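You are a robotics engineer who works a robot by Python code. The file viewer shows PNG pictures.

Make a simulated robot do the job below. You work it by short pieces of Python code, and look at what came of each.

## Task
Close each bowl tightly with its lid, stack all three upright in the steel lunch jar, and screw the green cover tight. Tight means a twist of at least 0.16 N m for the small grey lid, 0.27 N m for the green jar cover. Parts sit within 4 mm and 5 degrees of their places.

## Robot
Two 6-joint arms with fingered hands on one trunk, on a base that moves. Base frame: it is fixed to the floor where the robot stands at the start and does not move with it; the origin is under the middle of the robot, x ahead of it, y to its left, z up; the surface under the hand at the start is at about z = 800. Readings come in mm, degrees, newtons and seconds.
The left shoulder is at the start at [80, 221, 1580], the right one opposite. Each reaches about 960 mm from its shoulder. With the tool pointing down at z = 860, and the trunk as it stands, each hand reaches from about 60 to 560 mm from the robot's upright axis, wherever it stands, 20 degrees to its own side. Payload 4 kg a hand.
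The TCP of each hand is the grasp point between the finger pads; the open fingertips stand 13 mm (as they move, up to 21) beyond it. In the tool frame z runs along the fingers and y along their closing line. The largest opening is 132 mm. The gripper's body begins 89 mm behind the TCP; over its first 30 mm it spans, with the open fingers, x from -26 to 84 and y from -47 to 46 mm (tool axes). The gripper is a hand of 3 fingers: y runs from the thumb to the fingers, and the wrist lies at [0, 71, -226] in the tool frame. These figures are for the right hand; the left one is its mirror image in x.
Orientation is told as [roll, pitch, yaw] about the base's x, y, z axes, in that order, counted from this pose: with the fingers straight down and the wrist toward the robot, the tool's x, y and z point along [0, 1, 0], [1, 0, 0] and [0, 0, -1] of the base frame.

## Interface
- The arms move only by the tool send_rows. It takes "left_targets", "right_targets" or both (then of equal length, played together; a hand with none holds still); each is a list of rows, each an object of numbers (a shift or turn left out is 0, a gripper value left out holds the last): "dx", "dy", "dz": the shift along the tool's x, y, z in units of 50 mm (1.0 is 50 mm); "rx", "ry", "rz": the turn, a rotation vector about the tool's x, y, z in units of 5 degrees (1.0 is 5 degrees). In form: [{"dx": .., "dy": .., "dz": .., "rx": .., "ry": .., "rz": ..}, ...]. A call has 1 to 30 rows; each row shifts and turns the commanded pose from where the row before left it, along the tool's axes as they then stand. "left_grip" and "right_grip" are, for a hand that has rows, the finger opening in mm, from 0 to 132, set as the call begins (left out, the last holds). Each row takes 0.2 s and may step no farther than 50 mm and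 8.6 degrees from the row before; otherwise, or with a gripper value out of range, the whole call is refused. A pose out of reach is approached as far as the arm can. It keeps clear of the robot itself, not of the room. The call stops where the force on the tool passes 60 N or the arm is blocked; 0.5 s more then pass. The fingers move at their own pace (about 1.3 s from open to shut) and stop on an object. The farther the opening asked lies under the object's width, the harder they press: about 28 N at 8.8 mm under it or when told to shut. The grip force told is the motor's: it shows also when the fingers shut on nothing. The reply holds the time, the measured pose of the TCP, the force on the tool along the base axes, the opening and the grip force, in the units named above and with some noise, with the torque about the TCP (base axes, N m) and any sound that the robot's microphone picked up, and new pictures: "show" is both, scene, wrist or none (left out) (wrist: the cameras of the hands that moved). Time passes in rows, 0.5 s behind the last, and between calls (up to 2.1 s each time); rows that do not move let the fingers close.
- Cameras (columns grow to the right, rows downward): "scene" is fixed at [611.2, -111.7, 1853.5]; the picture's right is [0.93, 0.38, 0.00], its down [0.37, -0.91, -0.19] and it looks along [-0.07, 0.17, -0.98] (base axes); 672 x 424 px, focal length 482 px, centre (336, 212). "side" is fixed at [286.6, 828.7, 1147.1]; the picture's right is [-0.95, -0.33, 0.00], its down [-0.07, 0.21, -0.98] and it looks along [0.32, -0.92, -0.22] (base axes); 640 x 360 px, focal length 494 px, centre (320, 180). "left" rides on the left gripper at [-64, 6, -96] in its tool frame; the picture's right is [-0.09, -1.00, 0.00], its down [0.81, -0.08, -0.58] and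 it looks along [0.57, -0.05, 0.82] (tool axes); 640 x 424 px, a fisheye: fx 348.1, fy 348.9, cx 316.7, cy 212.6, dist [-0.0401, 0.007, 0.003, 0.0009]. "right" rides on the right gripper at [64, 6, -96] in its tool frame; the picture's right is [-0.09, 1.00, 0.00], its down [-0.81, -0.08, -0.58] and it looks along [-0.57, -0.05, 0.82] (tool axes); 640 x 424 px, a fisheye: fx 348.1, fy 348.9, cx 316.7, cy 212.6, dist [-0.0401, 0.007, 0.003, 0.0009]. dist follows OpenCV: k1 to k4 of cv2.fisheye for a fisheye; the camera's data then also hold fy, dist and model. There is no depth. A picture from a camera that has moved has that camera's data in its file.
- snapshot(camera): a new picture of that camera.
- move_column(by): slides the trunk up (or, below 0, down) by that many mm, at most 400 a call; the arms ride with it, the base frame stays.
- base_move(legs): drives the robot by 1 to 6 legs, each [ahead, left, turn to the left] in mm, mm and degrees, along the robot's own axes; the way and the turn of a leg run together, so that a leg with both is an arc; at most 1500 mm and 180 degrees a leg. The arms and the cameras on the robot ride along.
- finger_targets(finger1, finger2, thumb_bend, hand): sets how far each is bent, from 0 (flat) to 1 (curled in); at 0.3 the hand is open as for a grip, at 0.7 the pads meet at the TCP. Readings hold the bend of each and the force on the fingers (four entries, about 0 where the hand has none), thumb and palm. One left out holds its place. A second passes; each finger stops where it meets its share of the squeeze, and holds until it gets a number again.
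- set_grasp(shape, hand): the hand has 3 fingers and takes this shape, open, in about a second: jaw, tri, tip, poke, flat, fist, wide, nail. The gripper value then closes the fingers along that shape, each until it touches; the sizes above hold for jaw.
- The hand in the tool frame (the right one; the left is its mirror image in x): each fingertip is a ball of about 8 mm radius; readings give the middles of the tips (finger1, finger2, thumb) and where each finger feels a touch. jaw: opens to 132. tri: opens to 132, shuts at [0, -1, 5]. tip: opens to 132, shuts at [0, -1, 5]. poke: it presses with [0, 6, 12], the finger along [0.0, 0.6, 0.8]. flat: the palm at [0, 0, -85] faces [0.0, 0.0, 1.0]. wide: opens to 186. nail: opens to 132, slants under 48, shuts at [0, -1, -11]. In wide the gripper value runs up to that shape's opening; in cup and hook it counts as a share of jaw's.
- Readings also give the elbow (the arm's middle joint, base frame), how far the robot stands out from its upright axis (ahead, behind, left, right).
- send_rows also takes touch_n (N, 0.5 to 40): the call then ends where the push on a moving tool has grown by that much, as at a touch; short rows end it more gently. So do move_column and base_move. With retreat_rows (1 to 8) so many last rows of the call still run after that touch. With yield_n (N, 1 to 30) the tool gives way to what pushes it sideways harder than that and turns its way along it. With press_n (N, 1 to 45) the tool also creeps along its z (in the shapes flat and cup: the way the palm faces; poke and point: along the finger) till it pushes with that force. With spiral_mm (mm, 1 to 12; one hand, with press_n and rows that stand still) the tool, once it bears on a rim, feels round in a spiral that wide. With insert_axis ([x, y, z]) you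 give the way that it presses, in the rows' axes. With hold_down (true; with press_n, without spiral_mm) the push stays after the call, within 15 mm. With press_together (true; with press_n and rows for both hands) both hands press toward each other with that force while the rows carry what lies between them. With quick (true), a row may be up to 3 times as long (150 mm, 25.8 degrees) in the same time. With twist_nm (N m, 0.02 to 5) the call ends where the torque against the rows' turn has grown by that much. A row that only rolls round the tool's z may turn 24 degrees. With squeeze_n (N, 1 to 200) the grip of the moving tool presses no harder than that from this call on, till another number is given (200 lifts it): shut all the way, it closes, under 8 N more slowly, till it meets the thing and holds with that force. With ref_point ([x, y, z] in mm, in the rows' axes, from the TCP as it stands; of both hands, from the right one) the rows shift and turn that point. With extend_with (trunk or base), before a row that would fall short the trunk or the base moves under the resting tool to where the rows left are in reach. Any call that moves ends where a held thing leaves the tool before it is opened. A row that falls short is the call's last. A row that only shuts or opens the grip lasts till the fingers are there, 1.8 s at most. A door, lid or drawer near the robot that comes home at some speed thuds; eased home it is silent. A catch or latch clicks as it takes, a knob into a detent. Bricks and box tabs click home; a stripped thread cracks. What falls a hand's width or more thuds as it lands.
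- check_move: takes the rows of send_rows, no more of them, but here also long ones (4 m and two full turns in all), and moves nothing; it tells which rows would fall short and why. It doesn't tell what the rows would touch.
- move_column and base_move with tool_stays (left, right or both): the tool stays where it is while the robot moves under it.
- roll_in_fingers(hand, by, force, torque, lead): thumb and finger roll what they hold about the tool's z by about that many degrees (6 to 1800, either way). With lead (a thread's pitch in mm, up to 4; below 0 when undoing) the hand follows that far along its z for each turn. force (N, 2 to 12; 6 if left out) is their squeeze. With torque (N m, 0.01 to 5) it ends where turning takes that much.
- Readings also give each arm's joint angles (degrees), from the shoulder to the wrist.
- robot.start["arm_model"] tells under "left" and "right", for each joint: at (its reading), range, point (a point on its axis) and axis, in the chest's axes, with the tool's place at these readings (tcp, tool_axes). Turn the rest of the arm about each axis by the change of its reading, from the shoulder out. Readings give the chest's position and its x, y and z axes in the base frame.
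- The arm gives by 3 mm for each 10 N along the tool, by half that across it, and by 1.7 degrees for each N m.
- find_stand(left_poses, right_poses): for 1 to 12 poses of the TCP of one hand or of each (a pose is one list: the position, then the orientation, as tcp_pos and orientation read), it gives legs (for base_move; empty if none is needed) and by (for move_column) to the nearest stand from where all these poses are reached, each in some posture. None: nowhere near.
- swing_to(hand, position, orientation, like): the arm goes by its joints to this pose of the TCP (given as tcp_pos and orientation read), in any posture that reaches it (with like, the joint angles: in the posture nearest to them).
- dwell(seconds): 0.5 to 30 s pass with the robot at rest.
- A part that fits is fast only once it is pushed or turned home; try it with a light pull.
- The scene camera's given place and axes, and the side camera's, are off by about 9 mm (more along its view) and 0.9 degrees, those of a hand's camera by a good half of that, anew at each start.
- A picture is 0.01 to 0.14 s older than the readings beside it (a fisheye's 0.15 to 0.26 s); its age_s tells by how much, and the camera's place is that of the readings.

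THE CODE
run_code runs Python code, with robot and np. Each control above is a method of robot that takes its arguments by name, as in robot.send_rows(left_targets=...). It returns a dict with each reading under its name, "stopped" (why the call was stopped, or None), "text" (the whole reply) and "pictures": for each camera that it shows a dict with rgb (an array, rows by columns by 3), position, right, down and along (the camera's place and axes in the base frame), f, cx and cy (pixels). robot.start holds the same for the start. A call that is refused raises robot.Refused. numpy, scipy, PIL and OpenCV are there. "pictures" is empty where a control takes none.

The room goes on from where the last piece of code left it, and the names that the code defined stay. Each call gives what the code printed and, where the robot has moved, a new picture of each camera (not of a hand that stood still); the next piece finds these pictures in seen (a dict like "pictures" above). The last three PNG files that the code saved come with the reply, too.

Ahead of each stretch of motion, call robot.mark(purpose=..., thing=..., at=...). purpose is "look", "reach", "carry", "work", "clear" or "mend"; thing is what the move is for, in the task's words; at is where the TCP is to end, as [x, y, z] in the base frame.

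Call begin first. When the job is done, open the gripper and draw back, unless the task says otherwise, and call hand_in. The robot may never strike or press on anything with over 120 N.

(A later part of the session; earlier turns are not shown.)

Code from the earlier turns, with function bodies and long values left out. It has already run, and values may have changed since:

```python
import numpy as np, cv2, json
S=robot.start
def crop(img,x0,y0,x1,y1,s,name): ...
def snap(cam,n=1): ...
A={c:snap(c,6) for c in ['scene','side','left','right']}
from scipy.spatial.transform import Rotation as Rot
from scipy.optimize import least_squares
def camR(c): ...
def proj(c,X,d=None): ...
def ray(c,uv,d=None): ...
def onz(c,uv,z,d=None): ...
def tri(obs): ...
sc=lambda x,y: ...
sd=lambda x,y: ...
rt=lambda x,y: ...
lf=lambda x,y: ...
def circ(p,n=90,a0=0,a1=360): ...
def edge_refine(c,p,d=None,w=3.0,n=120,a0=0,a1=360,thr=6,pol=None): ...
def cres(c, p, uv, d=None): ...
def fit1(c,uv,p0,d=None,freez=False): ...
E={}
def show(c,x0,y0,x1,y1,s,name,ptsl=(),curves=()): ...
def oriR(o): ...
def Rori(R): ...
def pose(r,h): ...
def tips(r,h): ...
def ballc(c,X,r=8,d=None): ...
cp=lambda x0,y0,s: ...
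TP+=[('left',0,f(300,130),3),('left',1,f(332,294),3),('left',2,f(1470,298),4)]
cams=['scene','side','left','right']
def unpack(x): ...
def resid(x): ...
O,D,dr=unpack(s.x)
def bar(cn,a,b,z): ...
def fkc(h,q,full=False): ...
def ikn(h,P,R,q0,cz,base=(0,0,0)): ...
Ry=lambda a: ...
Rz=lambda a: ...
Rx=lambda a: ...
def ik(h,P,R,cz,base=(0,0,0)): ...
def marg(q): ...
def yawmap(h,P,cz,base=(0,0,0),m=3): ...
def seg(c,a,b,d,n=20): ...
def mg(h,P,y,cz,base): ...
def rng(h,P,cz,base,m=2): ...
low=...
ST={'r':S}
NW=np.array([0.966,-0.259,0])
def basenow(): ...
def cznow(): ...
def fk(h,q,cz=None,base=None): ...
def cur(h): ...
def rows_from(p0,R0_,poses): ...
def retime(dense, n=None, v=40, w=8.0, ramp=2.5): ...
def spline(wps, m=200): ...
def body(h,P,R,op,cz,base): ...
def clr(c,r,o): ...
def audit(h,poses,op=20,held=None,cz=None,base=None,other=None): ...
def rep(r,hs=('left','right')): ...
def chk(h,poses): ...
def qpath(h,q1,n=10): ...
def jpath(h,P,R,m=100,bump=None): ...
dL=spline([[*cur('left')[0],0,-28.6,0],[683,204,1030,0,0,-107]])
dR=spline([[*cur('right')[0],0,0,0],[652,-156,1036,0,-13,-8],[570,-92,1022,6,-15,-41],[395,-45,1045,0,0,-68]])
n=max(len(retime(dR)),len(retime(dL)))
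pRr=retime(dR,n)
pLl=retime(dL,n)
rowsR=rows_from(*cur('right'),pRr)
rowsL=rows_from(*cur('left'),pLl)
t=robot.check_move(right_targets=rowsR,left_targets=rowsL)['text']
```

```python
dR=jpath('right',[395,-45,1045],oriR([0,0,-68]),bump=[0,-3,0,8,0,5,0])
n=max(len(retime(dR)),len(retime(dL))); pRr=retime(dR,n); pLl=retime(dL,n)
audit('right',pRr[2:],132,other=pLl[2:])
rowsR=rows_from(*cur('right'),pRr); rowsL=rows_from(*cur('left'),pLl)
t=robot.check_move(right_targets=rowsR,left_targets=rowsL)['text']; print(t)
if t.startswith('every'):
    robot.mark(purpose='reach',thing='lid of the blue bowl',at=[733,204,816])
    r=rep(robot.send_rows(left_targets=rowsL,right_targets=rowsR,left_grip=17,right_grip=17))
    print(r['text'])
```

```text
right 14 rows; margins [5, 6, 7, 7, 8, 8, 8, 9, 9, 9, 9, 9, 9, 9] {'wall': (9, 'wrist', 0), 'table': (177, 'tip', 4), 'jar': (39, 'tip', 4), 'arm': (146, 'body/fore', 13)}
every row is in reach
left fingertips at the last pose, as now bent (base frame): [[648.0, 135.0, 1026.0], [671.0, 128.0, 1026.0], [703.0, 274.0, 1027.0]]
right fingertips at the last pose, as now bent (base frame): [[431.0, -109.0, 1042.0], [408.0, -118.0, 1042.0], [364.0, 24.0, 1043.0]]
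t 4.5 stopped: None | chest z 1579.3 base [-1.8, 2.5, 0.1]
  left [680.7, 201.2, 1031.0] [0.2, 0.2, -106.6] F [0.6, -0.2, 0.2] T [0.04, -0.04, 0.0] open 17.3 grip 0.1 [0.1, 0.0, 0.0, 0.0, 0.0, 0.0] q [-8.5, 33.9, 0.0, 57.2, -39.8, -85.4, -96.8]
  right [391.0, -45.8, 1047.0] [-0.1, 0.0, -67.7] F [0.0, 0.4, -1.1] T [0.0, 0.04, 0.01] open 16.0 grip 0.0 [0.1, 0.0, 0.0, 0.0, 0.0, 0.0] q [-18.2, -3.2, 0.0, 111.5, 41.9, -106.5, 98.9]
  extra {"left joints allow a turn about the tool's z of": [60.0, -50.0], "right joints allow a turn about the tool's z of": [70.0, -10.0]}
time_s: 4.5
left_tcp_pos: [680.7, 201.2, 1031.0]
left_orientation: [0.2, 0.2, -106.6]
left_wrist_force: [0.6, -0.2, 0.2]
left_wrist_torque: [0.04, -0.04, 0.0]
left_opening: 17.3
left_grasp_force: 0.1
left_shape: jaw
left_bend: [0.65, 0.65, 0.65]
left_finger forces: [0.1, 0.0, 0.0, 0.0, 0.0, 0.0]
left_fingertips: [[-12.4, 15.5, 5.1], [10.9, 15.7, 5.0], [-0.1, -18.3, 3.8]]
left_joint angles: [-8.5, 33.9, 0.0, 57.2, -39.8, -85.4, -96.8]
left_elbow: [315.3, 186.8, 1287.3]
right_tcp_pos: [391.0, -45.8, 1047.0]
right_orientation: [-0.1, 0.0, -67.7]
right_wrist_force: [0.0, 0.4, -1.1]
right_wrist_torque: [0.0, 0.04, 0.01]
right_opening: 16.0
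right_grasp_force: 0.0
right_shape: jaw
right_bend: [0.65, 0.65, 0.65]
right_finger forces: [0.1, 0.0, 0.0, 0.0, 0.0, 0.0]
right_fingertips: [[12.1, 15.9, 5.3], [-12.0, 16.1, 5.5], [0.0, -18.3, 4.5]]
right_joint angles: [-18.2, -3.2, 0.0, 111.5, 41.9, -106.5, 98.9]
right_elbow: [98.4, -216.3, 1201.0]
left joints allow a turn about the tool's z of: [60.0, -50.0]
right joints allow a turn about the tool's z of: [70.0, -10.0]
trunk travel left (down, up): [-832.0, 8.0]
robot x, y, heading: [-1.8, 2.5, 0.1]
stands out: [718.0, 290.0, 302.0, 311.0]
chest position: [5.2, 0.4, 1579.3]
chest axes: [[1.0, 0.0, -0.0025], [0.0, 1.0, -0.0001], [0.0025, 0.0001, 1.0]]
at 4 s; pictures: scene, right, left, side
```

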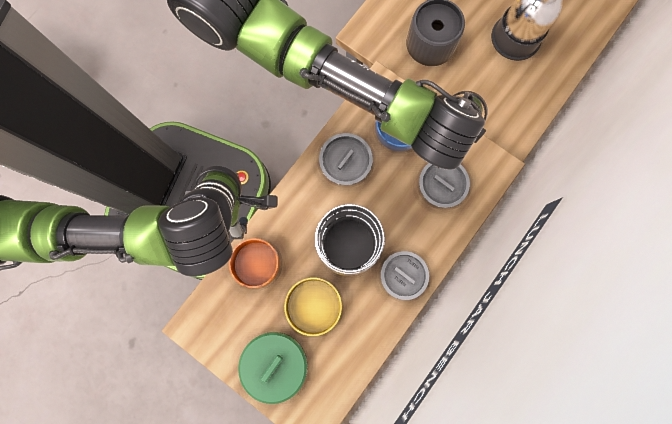

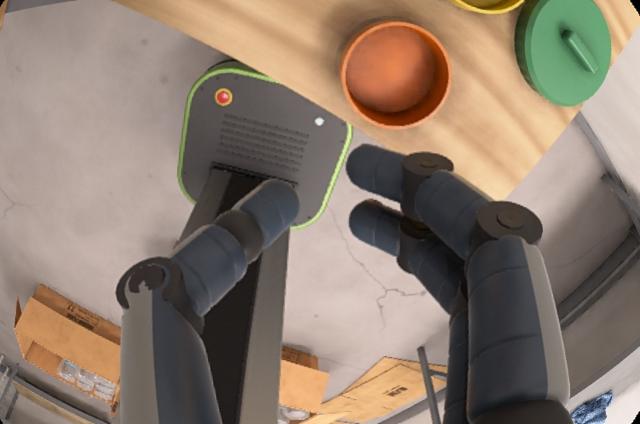

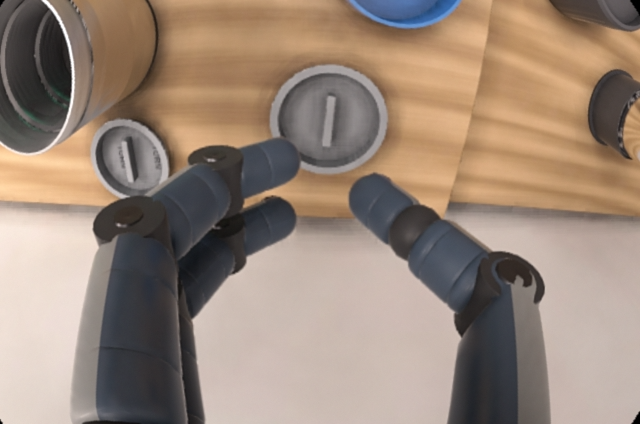

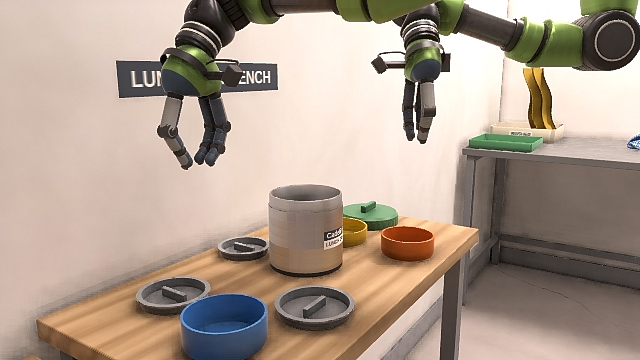

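```python
V=[]  # views: dict(cam, pic, reading, tag)
def grab(tag,cs=('scene','side','left','right'),n=3):
    out={}
    for c in cs:
        q=snap(c,n); q['cam']=c; q['tag']=tag; q['rd']=ST['r']; out[c]=q; V.append(q)
    return out
for c in A: A[c].update(cam=c,tag='v0',rd=S); V.append(A[c])
B1=grab('v1')
def fk2(r,h):
    P,R=fkc(h,r[h+'_joint angles']); C=np.array(r['chest axes']).T; return C@P+r['chest position'],C@R
for v in V:
    h=v['cam']
    if h in('left','right'):
        p,R=pose(v['rd'],h); p2,R2=fk2(v['rd'],h)
        print(v['tag'],h,'read',p,'fk',p2.round(1),'cam in tool(read)',(R.T@(v['position']-p)).round(1),'(fk)',(R2.T@(v['position']-p2)).round(1),Rot.from_matrix(camR(v)@R).as_rotvec(degrees=True).round(2),Rot.from_matrix(camR(v)@R2).as_rotvec(degrees=True).round(2))
print(seen['left']['position'],B1['left']['position'],seen['right']['position'],B1['right']['position'])
show(B1['left'],0,0,480,220,3,'a.png',curves=[proj(B1['left'],circ(O[o]),D['left']) for o in ['lidB','lidS','jar','blue']])
show(B1['right'],300,0,640,200,4,'b.png',curves=[proj(B1['right'],circ(O[o]),D['right']) for o in ['orange','yellow','green']])
```

```text
v0 left read [ 728.5  222.2 1049.1] fk [ 724.4  221.3 1052.3] cam in tool(read) [-64.5   5.8 -95.7] (fk) [-63.4   8.1 -90.9] [ 26.51 -29.15  92.09] [ 26.33 -29.24  91.95]
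v0 right read [ 660.  -171.3 1043.5] fk [ 657.3 -170.9 1046.7] cam in tool(read) [ 65.5   7.1 -98.4] (fk) [ 65.   10.2 -95.3] [ 26.43  29.19 -91.88] [ 26.23  29.3  -91.9 ]
v1 left read [ 680.7  201.2 1031. ] fk [ 678.2  202.9 1033.5] cam in tool(read) [-62.8   5.7 -97.4] (fk) [-59.7   6.7 -95.1] [ 26.6  -28.92  92.07] [ 26.48 -28.83  92.15]
v1 right read [ 391.   -45.8 1047. ] fk [ 389.1  -45.  1049.2] cam in tool(read) [ 63.    4.3 -96.6] (fk) [ 64.8   6.  -94.2] [ 26.63  29.08 -91.98] [ 26.74  29.34 -91.95]
[ 618.5  213.4 1128.2] [ 618.5  213.4 1128.2] [ 451.1  -25.8 1143.5] [ 451.1  -25.8 1143.5]
at 4 s; pictures: a.png, b.png
```

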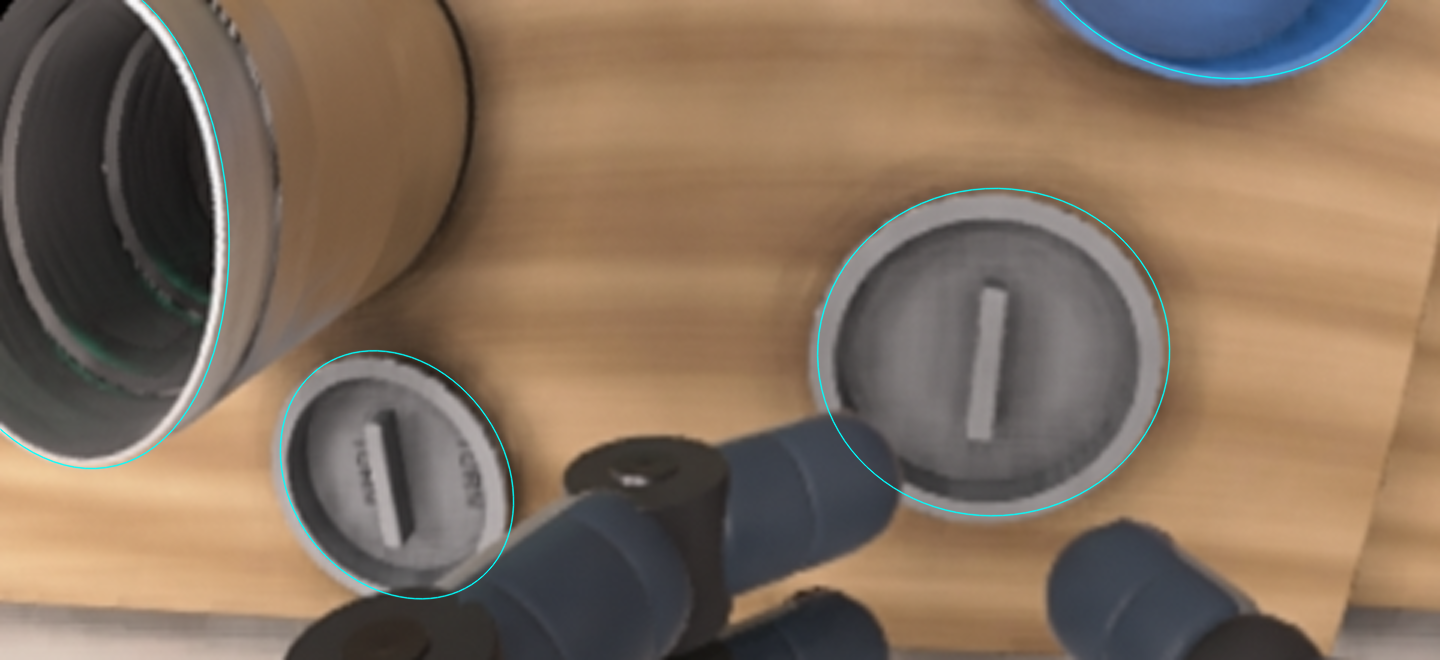

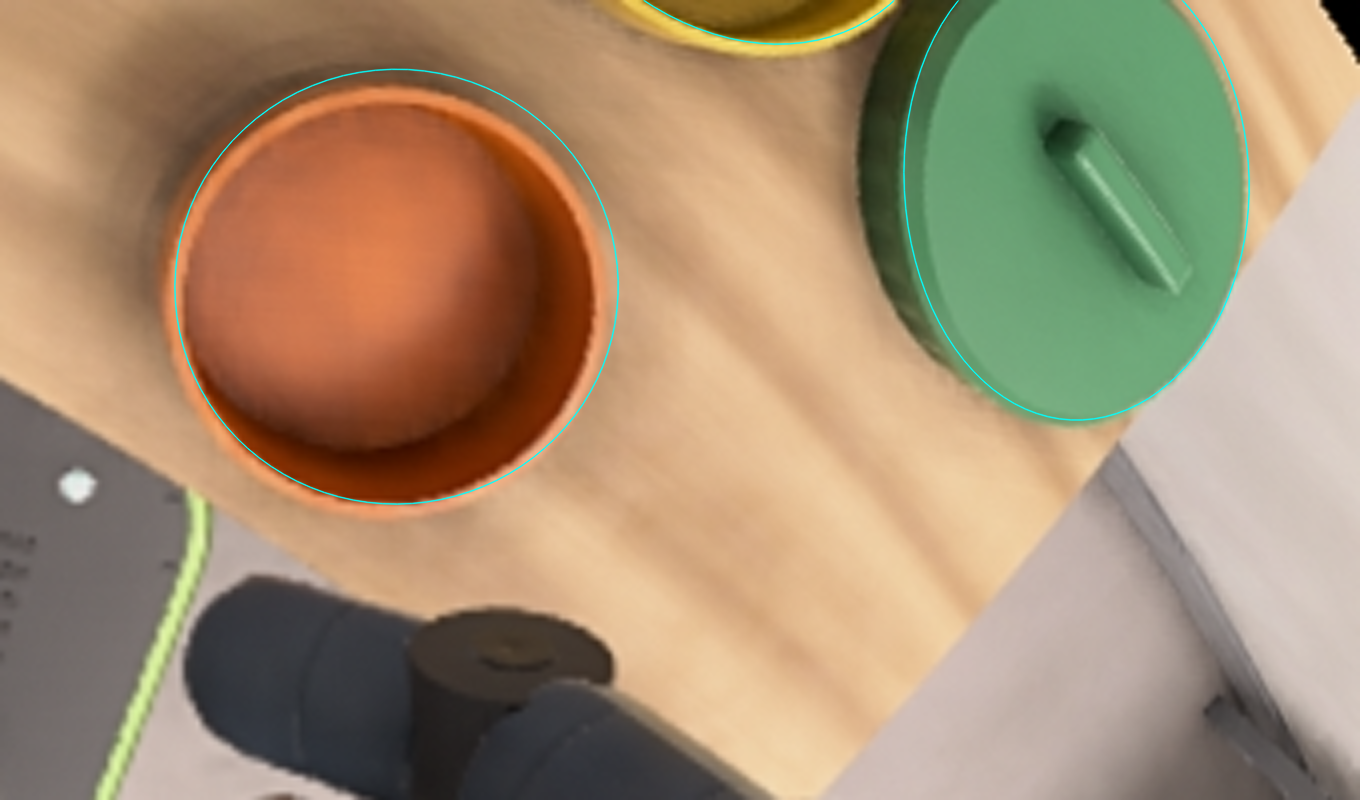

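```python
def mountR(h):
    sx=1 if h=='right' else -1; e=np.array([64.,6,0]); e/=np.linalg.norm(e); t=np.radians(35.05)
    al=np.array([-e[0]*np.sin(t),-e[1]*np.sin(t),np.cos(t)]); ri=np.array([-e[1],e[0],0]); dn=np.cross(al,ri)
    M=np.array([ri,dn,al])
    if h=='left': M=M*np.array([-1,1,1]); M[0]*=-1
    return M
MP={'right':np.array([64.,6,-96]),'left':np.array([-64.,6,-96])}
def campose(c,h):
    R=camR(c).T@mountR(h); return c['position']-R@MP[h],R
def cur(h): return campose(robot.snapshot(camera=h)['pictures'][h],h)
for v in V:
    if v['cam'] in MP: p,R=campose(v,v['cam']); print(v['tag'],v['cam'],p.round(1),Rori(R).round(2),v['rd'][v['cam']+'_tcp_pos'],v['rd'][v['cam']+'_orientation'])
def gradscore(c,p,d,n=72):
    img=c['f32']; U=proj(c,circ(p,n),d); T_=proj(c,circ(p,n,0.5,360.5),d)-U; T_/=np.linalg.norm(T_,axis=1)[:,None]; N=np.c_[-T_[:,1],T_[:,0]]
    ok=(U[:,0]>2)&(U[:,0]<img.shape[1]-3)&(U[:,1]>2)&(U[:,1]<img.shape[0]-3)
    if ok.sum()<5: return 0
    a=(U+.7*N)[ok].astype(np.float32); b=(U-.7*N)[ok].astype(np.float32)
    g=cv2.remap(img,a[:,:1],a[:,1:],cv2.INTER_LINEAR)-cv2.remap(img,b[:,:1],b[:,1:],cv2.INTER_LINEAR)
    return np.sqrt(np.linalg.norm(g[:,0],axis=1)).sum()/n
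def align(c,ps,d,rad=6):
    best=(-1,0,0)
    for st,rd in((1.0,rad),(0.25,1.0)):
        cx,cy=best[1:]
        for dx in np.arange(-rd,rd+.01,st):
            for dy in np.arange(-rd,rd+.01,st):
                s=sum(gradscore(c,np.array(p)+[cx+dx,cy+dy,0,0],d) for p in ps)
                if s>best[0]: best=(s,cx+dx,cy+dy)
    return np.array([best[1],best[2],0,0])
WID={'blue':3,'orange':3,'yellow':3,'jar':3,'lidA':7.7,'lidB':7.7,'lidS':7.7,'green':0}
O['yellow'][2]=832; O['green']=np.array([533.5,-302,826,67.5])
EO=[]  # (view, obj, 'out'/'in', pts)
def addobs(v,o,rad=5,w=1.2,which=('out','in'),verbose=True):
    d=D[v['cam']]; ps={'out':O[o].copy()}
    if WID[o]: ps['in']=O[o]-[0,0,0,WID[o]]
    sh=align(v,list(ps.values()),d,rad); msg=''
    for k,p in ps.items():
        if k not in which: continue
        e=edge_refine(v,p+sh,d,w=w)
        if len(e)<12: continue
        x=least_squares(lambda x:np.r_[cres(v,p+sh+[x[0],x[1],0,x[2]],e,d),x/1.5],np.zeros(3),loss='cauchy',f_scale=0.3)
        e=e[np.abs(x.fun[:-3])<0.55]
        if len(e)>=12: EO.append((v,o,k,e)); msg+=f' {k}:{len(e)} {(p+sh+[x.x[0],x.x[1],0,x.x[2]]).round(1)}'
    if verbose: print(v['tag'],v['cam'],o,msg)
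for o in['lidA','lidB','lidS']: addobs(A['scene'],o); addobs(A['side'],o,which=('out',) if o!='lidS' else ('in',))
for o in['blue','orange','jar']: addobs(A['scene'],o,w=0.7)
for o in['blue']: addobs(A['side'],o,w=0.8,which=('out',))
for o in['jar','orange']: addobs(A['side'],o,w=0.8,which=('in',))
for o in['lidB','blue','lidA']: addobs(A['left'],o)
for o in['orange','yellow','green']: addobs(A['right'],o)
for o in['yellow']: addobs(B1['scene'],o,w=0.7)
for o in['lidB','lidS','blue','jar']: addobs(B1['left'],o)
for o in['orange','green','yellow']: addobs(B1['right'],o)
show(B1['left'],0,0,480,220,3,'a.png',[e for v,o,k,e in EO if v is B1['left']])
show(B1['right'],300,0,640,200,4,'b.png',[e for v,o,k,e in EO if v is B1['right']])
show(A['right'],20,0,380,280,3,'c.png',[e for v,o,k,e in EO if v is A['right']])
```

```text
v0 left [ 728.4  221.8 1048.8] [  0.04 -28.58  -0.05] [728.5, 222.2, 1049.1] [0.0, -28.6, -0.1]
v0 right [ 661.  -169.9 1046. ] [-0.05  0.15  0.03] [660.0, -171.3, 1043.5] [0.0, 0.0, -0.1]
v1 left [ 681.8  200.8 1032.4] [   0.18    0.03 -106.65] [680.7, 201.2, 1031.0] [0.2, 0.2, -106.6]
v1 right [ 389.4  -44.9 1047.7] [ -0.21  -0.06 -67.61] [391.0, -45.8, 1047.0] [-0.1, 0.0, -67.7]
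v0 scene lidA  out:120 [508.3 174.3 815.4  60.3] in:120 [508.5 174.4 815.4  52.5]
v0 side lidA  out:92 [508.4 174.2 815.4  60.1]
v0 scene lidB  out:120 [732.6 204.2 815.4  56.2] in:120 [732.7 204.3 815.4  48.4]
v0 side lidB  out:81 [732.7 204.2 815.4  56.3]
v0 scene lidS  out:119 [722.7 -20.5 814.4  52.1] in:120 [722.8 -20.2 814.4  44.5]
v0 side lidS  in:87 [725.  -25.  814.4  44.4]
v0 scene blue  out:31 [595.2 290.3 842.6  56.2] in:99 [595.2 290.8 842.6  53. ]
v0 scene orange  out:82 [ 415.6 -116.7  839.5   50.8] in:82 [ 415.5 -116.5  839.5   50.3]
v0 scene jar  out:71 [586.1  -3.4 937.3  66.1] in:98 [586.3  -3.2 937.3  62.5]
v0 side blue  out:62 [594.9 290.9 842.6  56.2]
v0 side jar  in:101 [587.   -7.2 937.3  63.4]
v0 side orange  in:79 [ 414.8 -116.3  839.5   50.2]
v0 left lidB  out:119 [732.7 204.3 815.4  56.1] in:120 [732.8 204.3 815.4  48.5]
v0 left blue  out:75 [594.9 290.7 842.6  56.4] in:81 [595.  290.8 842.6  53.1]
v0 left lidA  out:46 [508.6 174.5 815.4  60. ] in:43 [508.3 174.4 815.4  52.5]
v0 right orange  out:87 [ 415.4 -116.8  839.5   52. ] in:87 [ 415.5 -116.7  839.5   48.6]
v0 right yellow  out:119 [ 566.  -154.2  832.    59.9] in:99 [ 566.  -154.1  832.    56.4]
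v0 right green  out:78 [ 533.7 -301.7  826.    66.7]
v1 scene yellow  out:116 [ 564.7 -154.4  832.    60.4] in:75 [ 564.7 -154.3  832.    56.6]
v1 left lidB  out:101 [734.4 201.5 815.4  56.5] in:107 [734.6 201.6 815.4  48.8]
v1 left lidS  out:90 [724.4 -25.7 814.4  52.9] in:101 [724.4 -25.9 814.4  44.9]
v1 left blue  out:36 [595.8 288.5 842.6  57. ] in:34 [595.8 288.7 842.6  53.5]
v1 left jar  out:45 [585.3  -8.1 937.3  66.4] in:57 [585.5  -8.4 937.3  64. ]
v1 right orange  out:114 [ 411.1 -116.1  839.5   51.6] in:119 [ 411.1 -116.   839.5   48.2]
v1 right green  out:64 [ 530.1 -300.1  826.    66. ]
v1 right yellow  out:20 [ 561.  -152.9  832.    60.3] in:20 [ 561.4 -152.7  832.    57.3]
at 4 s; pictures: a.png, b.png, c.png
```

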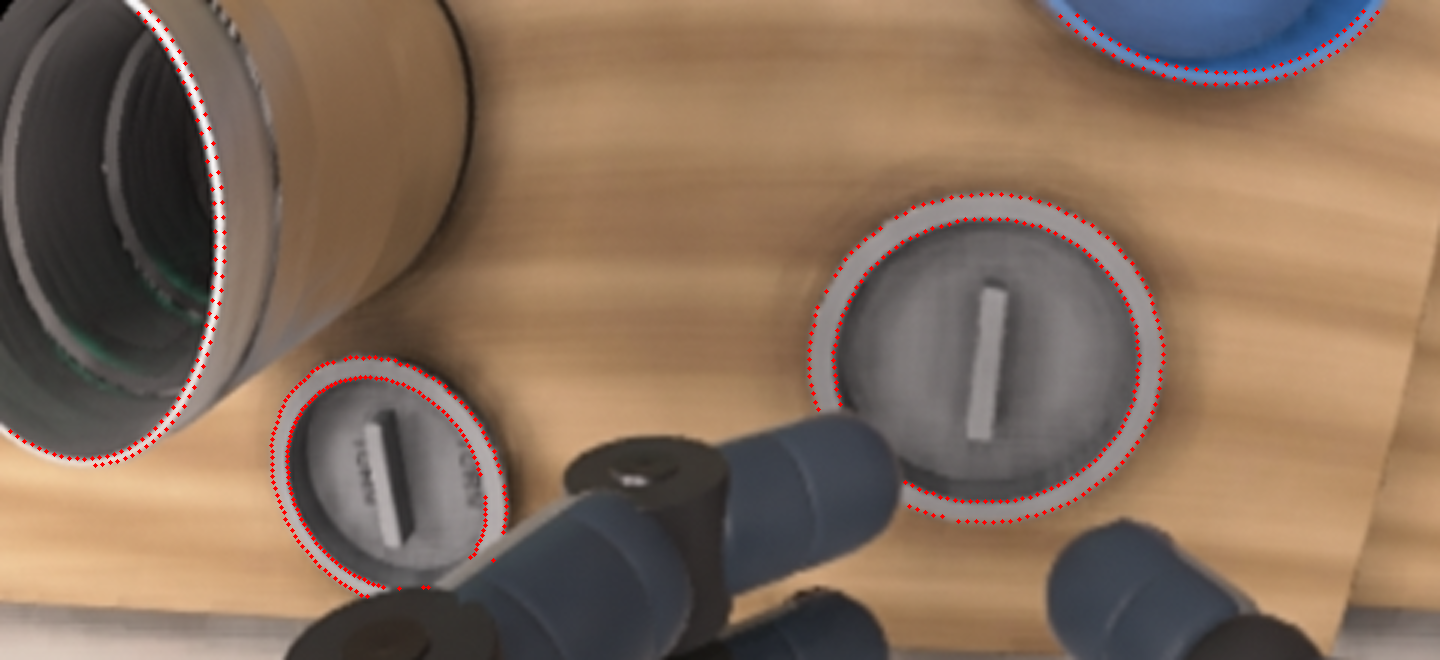

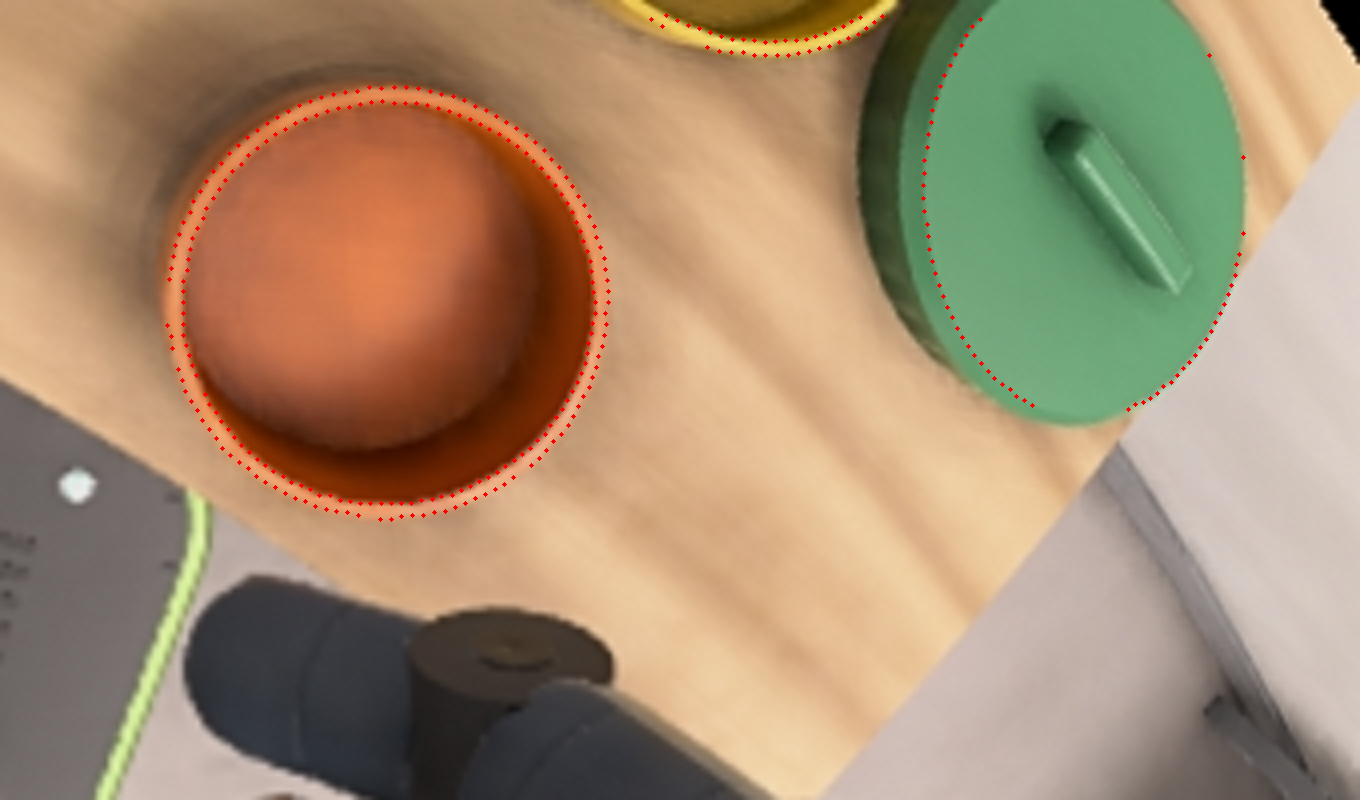

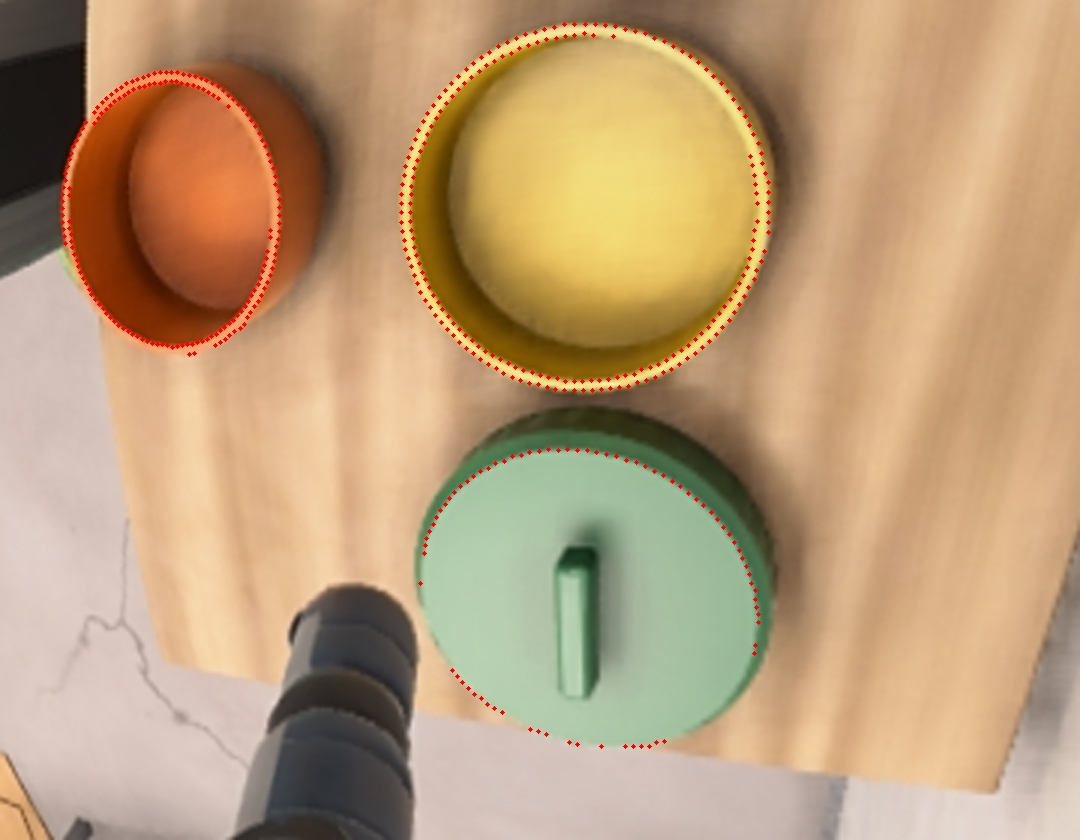

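```python
EO=[x for x in EO if not(x[0]['cam']=='scene' and x[1] in('jar','orange')) and not(x[0]['cam']=='scene' and x[1]=='blue' and x[2]=='out')]
# scene view of jar and orange: use the outer silhouettes / middle of rim
vj=A['scene']
e=edge_refine(vj,np.array([586.3,-5,937.3,67.5]),D['scene'],w=1.5,pol=[0,0,-1]); EO.append((vj,'jar','sil',e))
e=np.r_[E['orange','scene']]; EO.append((vj,'orange','sil',e))
def avgpose(v):
    h=v['cam']; p1,R1=campose(v,h); p2,R2=pose(v['rd'],h)
    return (p1+p2)/2,Rot.from_matrix(np.array([R1,R2])).mean().as_matrix()
def vcam(v):
    if v['cam'] not in MP or v.get('fixed'): return v
    p,R=avgpose(v); M=mountR(v['cam'])@R.T; v['raw']=dict(position=v['position'],right=v['right'],down=v['down'],along=v['along'])
    v.update(position=p+R@MP[v['cam']],right=M[0],down=M[1],along=M[2],fixed=True,tcp=p,R=R); return v
for v in V: vcam(v)
def toolpt(v,t): return v['tcp']+v['R']@np.array(t)
TPs=[]  # (view, X or ('tool',t), uv, sigma)
for cn,i,uv,s_ in TP:
    if cn in MP: TPs.append((A[cn],toolpt(A[cn],S[cn+'_fingertips'][i%3]),uv,s_,True))
    else: hh='left' if i<3 else 'right'; TPs.append((A[cn],toolpt(A[hh],S[hh+'_fingertips'][i%3]),uv,s_,False))
T1=np.array([toolpt(B1[h],t) for h in('left','right') for t in ST['r'][h+'_fingertips']])
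show(B1['side'],150,90,450,190,5,'a.png',curves=[ballc(B1['side'],X,8,D['side']) for X in T1])
show(B1['left'],200,120,460,270,5,'b.png',curves=[ballc(B1['left'],X,8,D['left']) for X in T1[:3]])
show(B1['right'],200,120,460,270,5,'c.png',curves=[ballc(B1['right'],X,8,D['right']) for X in T1[3:]])
```

```text
at 4 s; pictures: a.png, b.png, c.png
```

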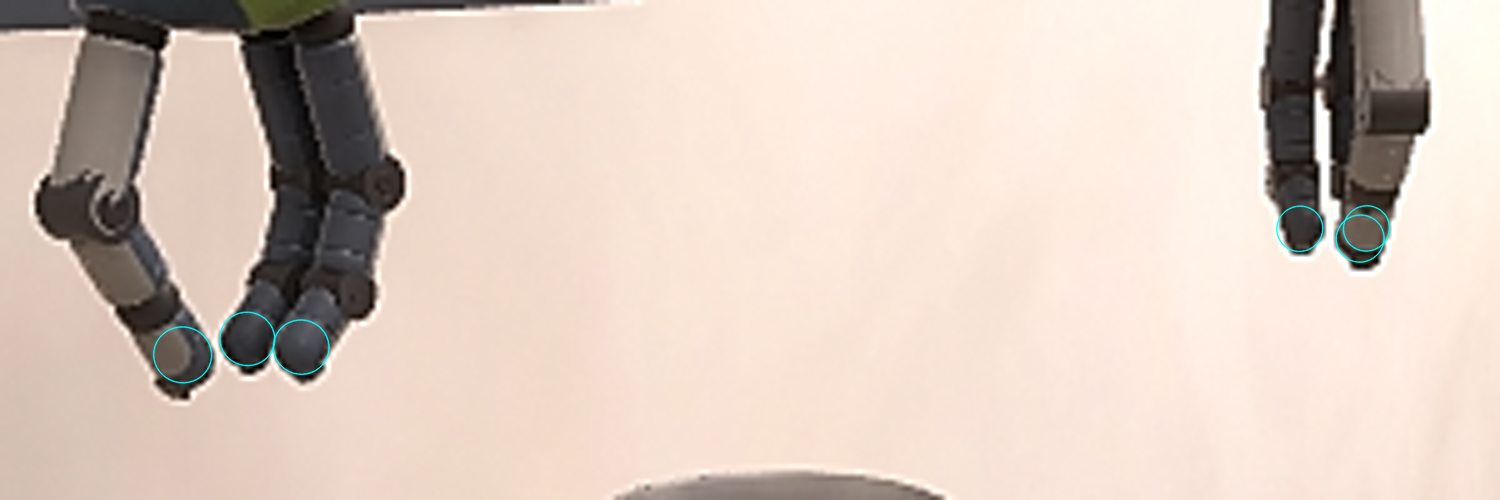

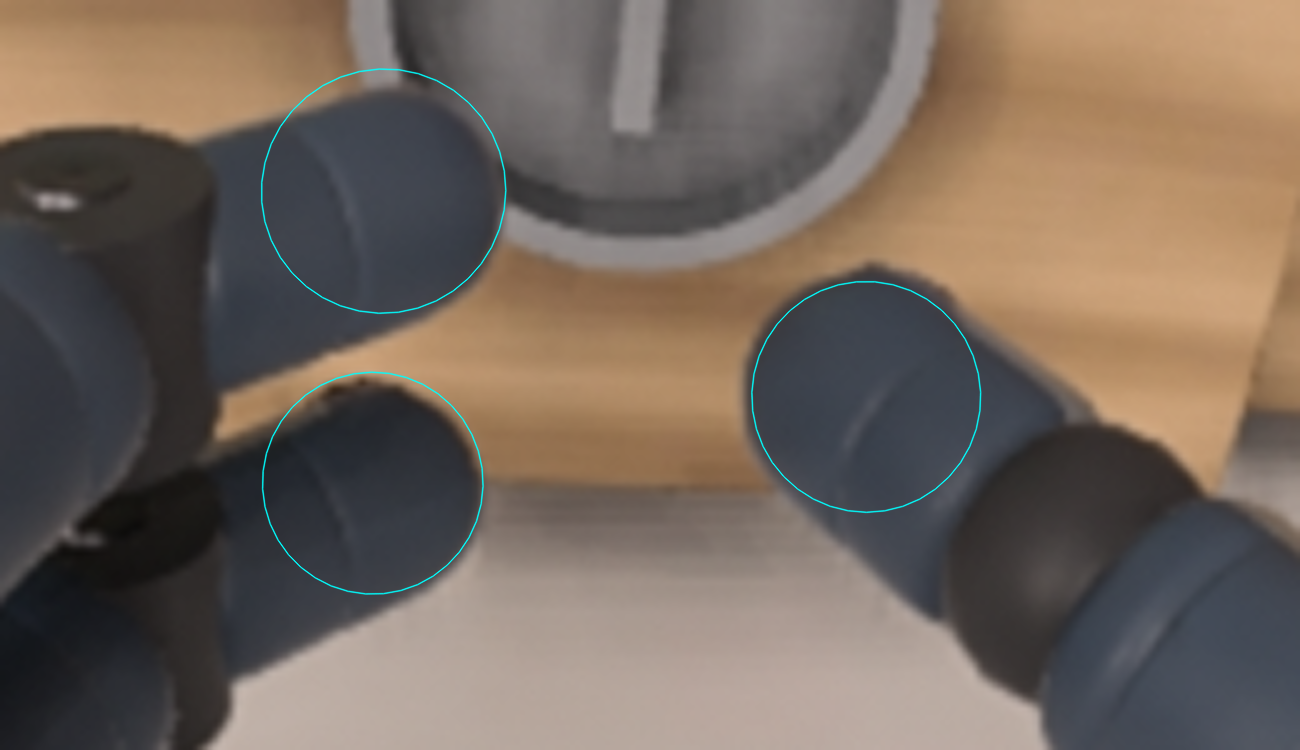

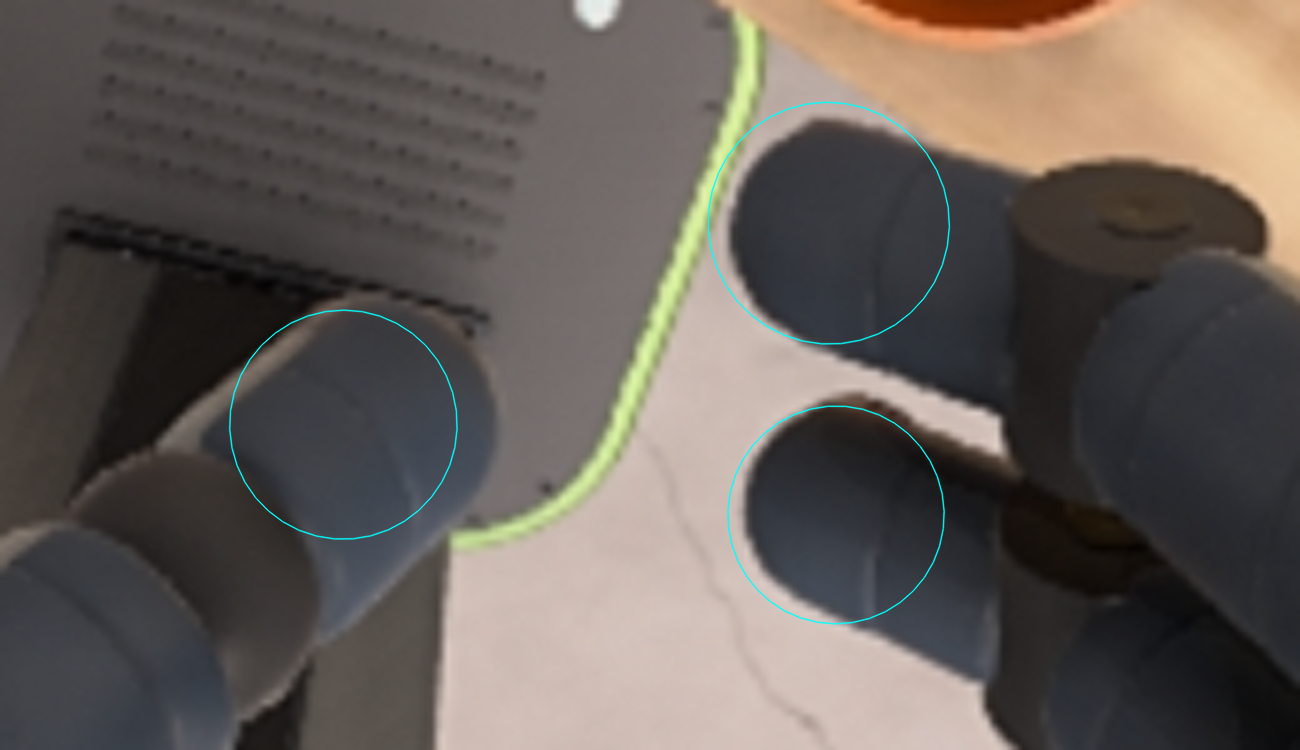

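```python
f=cp(200,120,5)
for h,uvs in(('left',[(390,203),(375,490),(866,388)]),('right',[(840,232),(850,505),(375,415)])):
    sx=1 if h=='right' else -1
    for t,uv in zip([[12*sx,15.8,5.1],[-12*sx,15.8,5.1],[0,-18.0,4.1]],uvs): TPs.append((B1[h],toolpt(B1[h],t),f(*uv),1.5,True))
f=cp(150,90,5)
for i,uv in((0,(301,347)),(1,(247,339)),(2,(183,355)),(3,(1300,230))): TPs.append((B1['side'],T1[i],f(*uv),0.7,False))
def bundle(verbose=True,objs_=None):
    global O,D,VD,WID
    ob=sorted({o for v,o,k,e in EO}); hv=[v for v in V if v['cam'] in MP and any(x[0] is v for x in EO)]
    ix={id(v):i for i,v in enumerate(hv)}
    def un(x):
        n=0; O_={o:x[5*i:5*i+5] for i,o in enumerate(ob)}; n=5*len(ob)
        D_={c:x[n+6*i:n+6*i+6] for i,c in enumerate(cams)}; n+=24
        Vd=x[n:n+6*len(hv)].reshape(-1,6); n+=6*len(hv)
        return O_,D_,Vd,x[n:]
    def res(x):
        O_,D_,Vd,dr=un(x); out=[]
        for j,(v,o,k,e) in enumerate(EO):
            p=O_[o][:4].copy(); p[3]+=dr[j]-(O_[o][4] if k=='in' else 0)
            d=D_[v['cam']]+(Vd[ix[id(v)]] if id(v) in ix else 0)
            out.append(cres(v,p,e[::4],d)/(1.2 if k=='sil' else 0.6))
            mmpp=np.linalg.norm(v['position']-p[:3])/v['f']
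            out.append([dr[j]/(1.5 if k=='sil' else 0.2*mmpp)])
        for v,X,uv,s_,own in TPs: out.append((proj(v,X,D_[v['cam']])[0]-uv)/s_/1.5)
        for c in cams: out.append(D_[c]/np.array([5,5,8,.6,.6,.6])/(1 if c not in MP else .55))
        out.append((Vd/np.array([.8,.8,.8,.1,.1,.1])).ravel())
        out.append([(O_[o][4]-WID[o])/1 for o in ob])
        out.append([(O_['lidA'][2]-O_['lidB'][2])/.3,(O_['lidA'][2]-O_['lidS'][2])/1.5])
        for fn in EXTRA: out.append(fn(O_))
        return np.concatenate(out)
    x0=np.r_[np.concatenate([np.r_[O[o],WID[o]] for o in ob]),np.concatenate([D[c] for c in cams]),np.concatenate([v.get('vd',np.zeros(6)) for v in hv]),np.zeros(len(EO))]
    s=least_squares(res,x0,loss='soft_l1',max_nfev=25,ftol=1e-5); O_,D_,Vd,dr=un(s.x)
    sg=np.sqrt(np.diag(np.linalg.inv(s.jac.T@s.jac)))
    for i,o in enumerate(ob):
        O[o]=O_[o][:4].copy(); 
        if verbose: print(o,O_[o].round(1),sg[5*i:5*i+3].round(1))
    for c in cams:
        D[c]=D_[c].copy()
        if verbose: print(c,D[c].round(2))
    for v,d in zip(hv,Vd):
        v['vd']=d.copy()
        if verbose: print(v['tag'],v['cam'],'shift(base)',(d[:3]@camR(v)).round(1),d[3:].round(2))
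    print('cost',round(s.cost,1),len(s.fun))
EXTRA=[]
import time; t0=time.time(); bundle(); print(time.time()-t0)
print([(v['tag'],v['cam'],(proj(v,X,D[v['cam']])[0]-uv).round(1).tolist()) for v,X,uv,s_,own in TPs])
```

```text
blue [595.4 290.1 843.5  56.2   3.4] [0.7 0.8 1. ]
green [ 533.3 -299.6  828.9   66.     0. ] [1.2 1.7 1.7]
jar [585.9  -4.3 938.6  65.4   2.4] [0.6 1.  0.8]
lidA [508.9 174.1 816.5  60.    7.7] [0.7 0.8 1. ]
lidB [732.8 203.7 816.4  56.1   7.7] [0.6 0.7 1. ]
lidS [722.4 -20.4 817.1  52.1   7.9] [0.7 0.8 1.1]
orange [ 414.4 -115.9  840.1   51.9    3.3] [1.  1.2 1.2]
yellow [ 564.6 -153.7  832.    60.1    3.5] [0.8 1.1 1.5]
scene [-0.08 -2.39 -8.22 -0.88 -0.48  0.43]
side [-1.16 -6.51  7.37  0.37  1.01  0.24]
left [-1.69  2.28  0.26  0.46  0.1   0.48]
right [-4.15  0.26 -3.77  0.28  0.69  0.3 ]
v0 left shift(base) [-0.1  0.1 -0.1] [-0.02  0.   -0.  ]
v0 right shift(base) [-0.3 -0.5 -0.2] [-0.02  0.01 -0.01]
v1 left shift(base) [0.3 1.1 0.1] [0.05 0.04 0.02]
v1 right shift(base) [ 0.9 -0.1 -0.2] [0.06 0.03 0.03]
cost 56.6 1058
85.97117376327515
[('v0', 'side', [0.1, 0.6]), ('v0', 'side', [-0.6, 0.5]), ('v0', 'side', [-1.2, -1.3]), ('v0', 'side', [-0.4, -0.1]), ('v0', 'side', [-0.1, -0.1]), ('v0', 'side', [-0.4, -0.6]), ('v0', 'scene', [-0.7, 1.0]), ('v0', 'scene', [-0.5, 0.6]), ('v0', 'scene', [1.0, 0.0]), ('v0', 'right', [3.3, -1.7]), ('v0', 'right', [0.5, 1.0]), ('v0', 'right', [-0.4, 1.8]), ('v0', 'left', [0.3, -1.6]), ('v0', 'left', [-0.6, -0.1]), ('v0', 'left', [-3.2, 1.2]), ('v1', 'left', [-1.6, -2.0]), ('v1', 'left', [-0.3, 0.5]), ('v1', 'left', [-0.4, 1.1]), ('v1', 'right', [0.2, -1.4]), ('v1', 'right', [-1.1, 1.1]), ('v1', 'right', [-0.7, 1.4]), ('v1', 'side', [-0.1, 0.2]), ('v1', 'side', [-0.1, 0.1]), ('v1', 'side', [-0.2, 0.2]), ('v1',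 'side', [0.2, -0.2])]
at 4 s; pictures: none, as the robot has not moved
```

```python
robot.mark(purpose='reach',thing='lid of the blue bowl',at=[733,204,890])
r=rep(robot.base_move(legs=[[50,0,0]]))
if r['stopped'] is None:
    r=rep(robot.move_column(by=-145))
B2=grab('v2')
for h in MP: vcam(B2[h]); print(h,B2[h]['tcp'].round(1),Rori(B2[h]['R']).round(2))
```

```text
t 6.4 stopped: None | chest z 1580.0 base [52.7, 0.5, 0.0]
  left [727.3, 201.1, 1032.1] [0.3, 0.2, -106.6] F [0.6, -0.9, 0.1] T [-0.01, 0.0, 0.0] open 17.3 grip 0.0 [0.0, 0.1, 0.1, 0.0, 0.0, 0.0] q [-8.6, 33.7, 0.0, 57.6, -39.8, -85.6, -96.9]
  right [438.5, -44.6, 1048.1] [0.0, -0.1, -67.7] F [0.4, 0.1, 0.0] T [0.02, -0.01, 0.02] open 16.0 grip 0.0 [0.0, 0.1, 0.0, 0.1, 0.0, 0.1] q [-18.2, -3.4, 0.0, 111.7, 41.8, -106.5, 98.9]
t 8.9 stopped: None | chest z 1434.1 base [52.6, 0.5, 0.0]
  left [730.2, 202.9, 885.7] [0.2, 0.2, -106.6] F [-0.2, -0.8, -0.3] T [0.02, 0.0, -0.01] open 17.3 grip 0.2 [0.0, 0.0, 0.0, 0.0, 0.1, 0.2] q [-8.5, 33.8, 0.0, 57.3, -39.8, -85.5, -96.8]
  right [440.9, -44.2, 904.2] [-0.1, 0.0, -67.7] F [0.5, -0.8, -0.1] T [-0.02, -0.02, -0.03] open 16.0 grip 0.0 [0.0, 0.0, 0.1, 0.0, 0.0, 0.0] q [-18.2, -3.3, 0.0, 111.6, 41.9, -106.5, 98.9]
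right [440.  -44.1 903.6] [ -0.14  -0.04 -67.66]
left [730.7 202.6 886.1] [   0.18    0.13 -106.67]
at 9 s; pictures: scene, right, left, side
```

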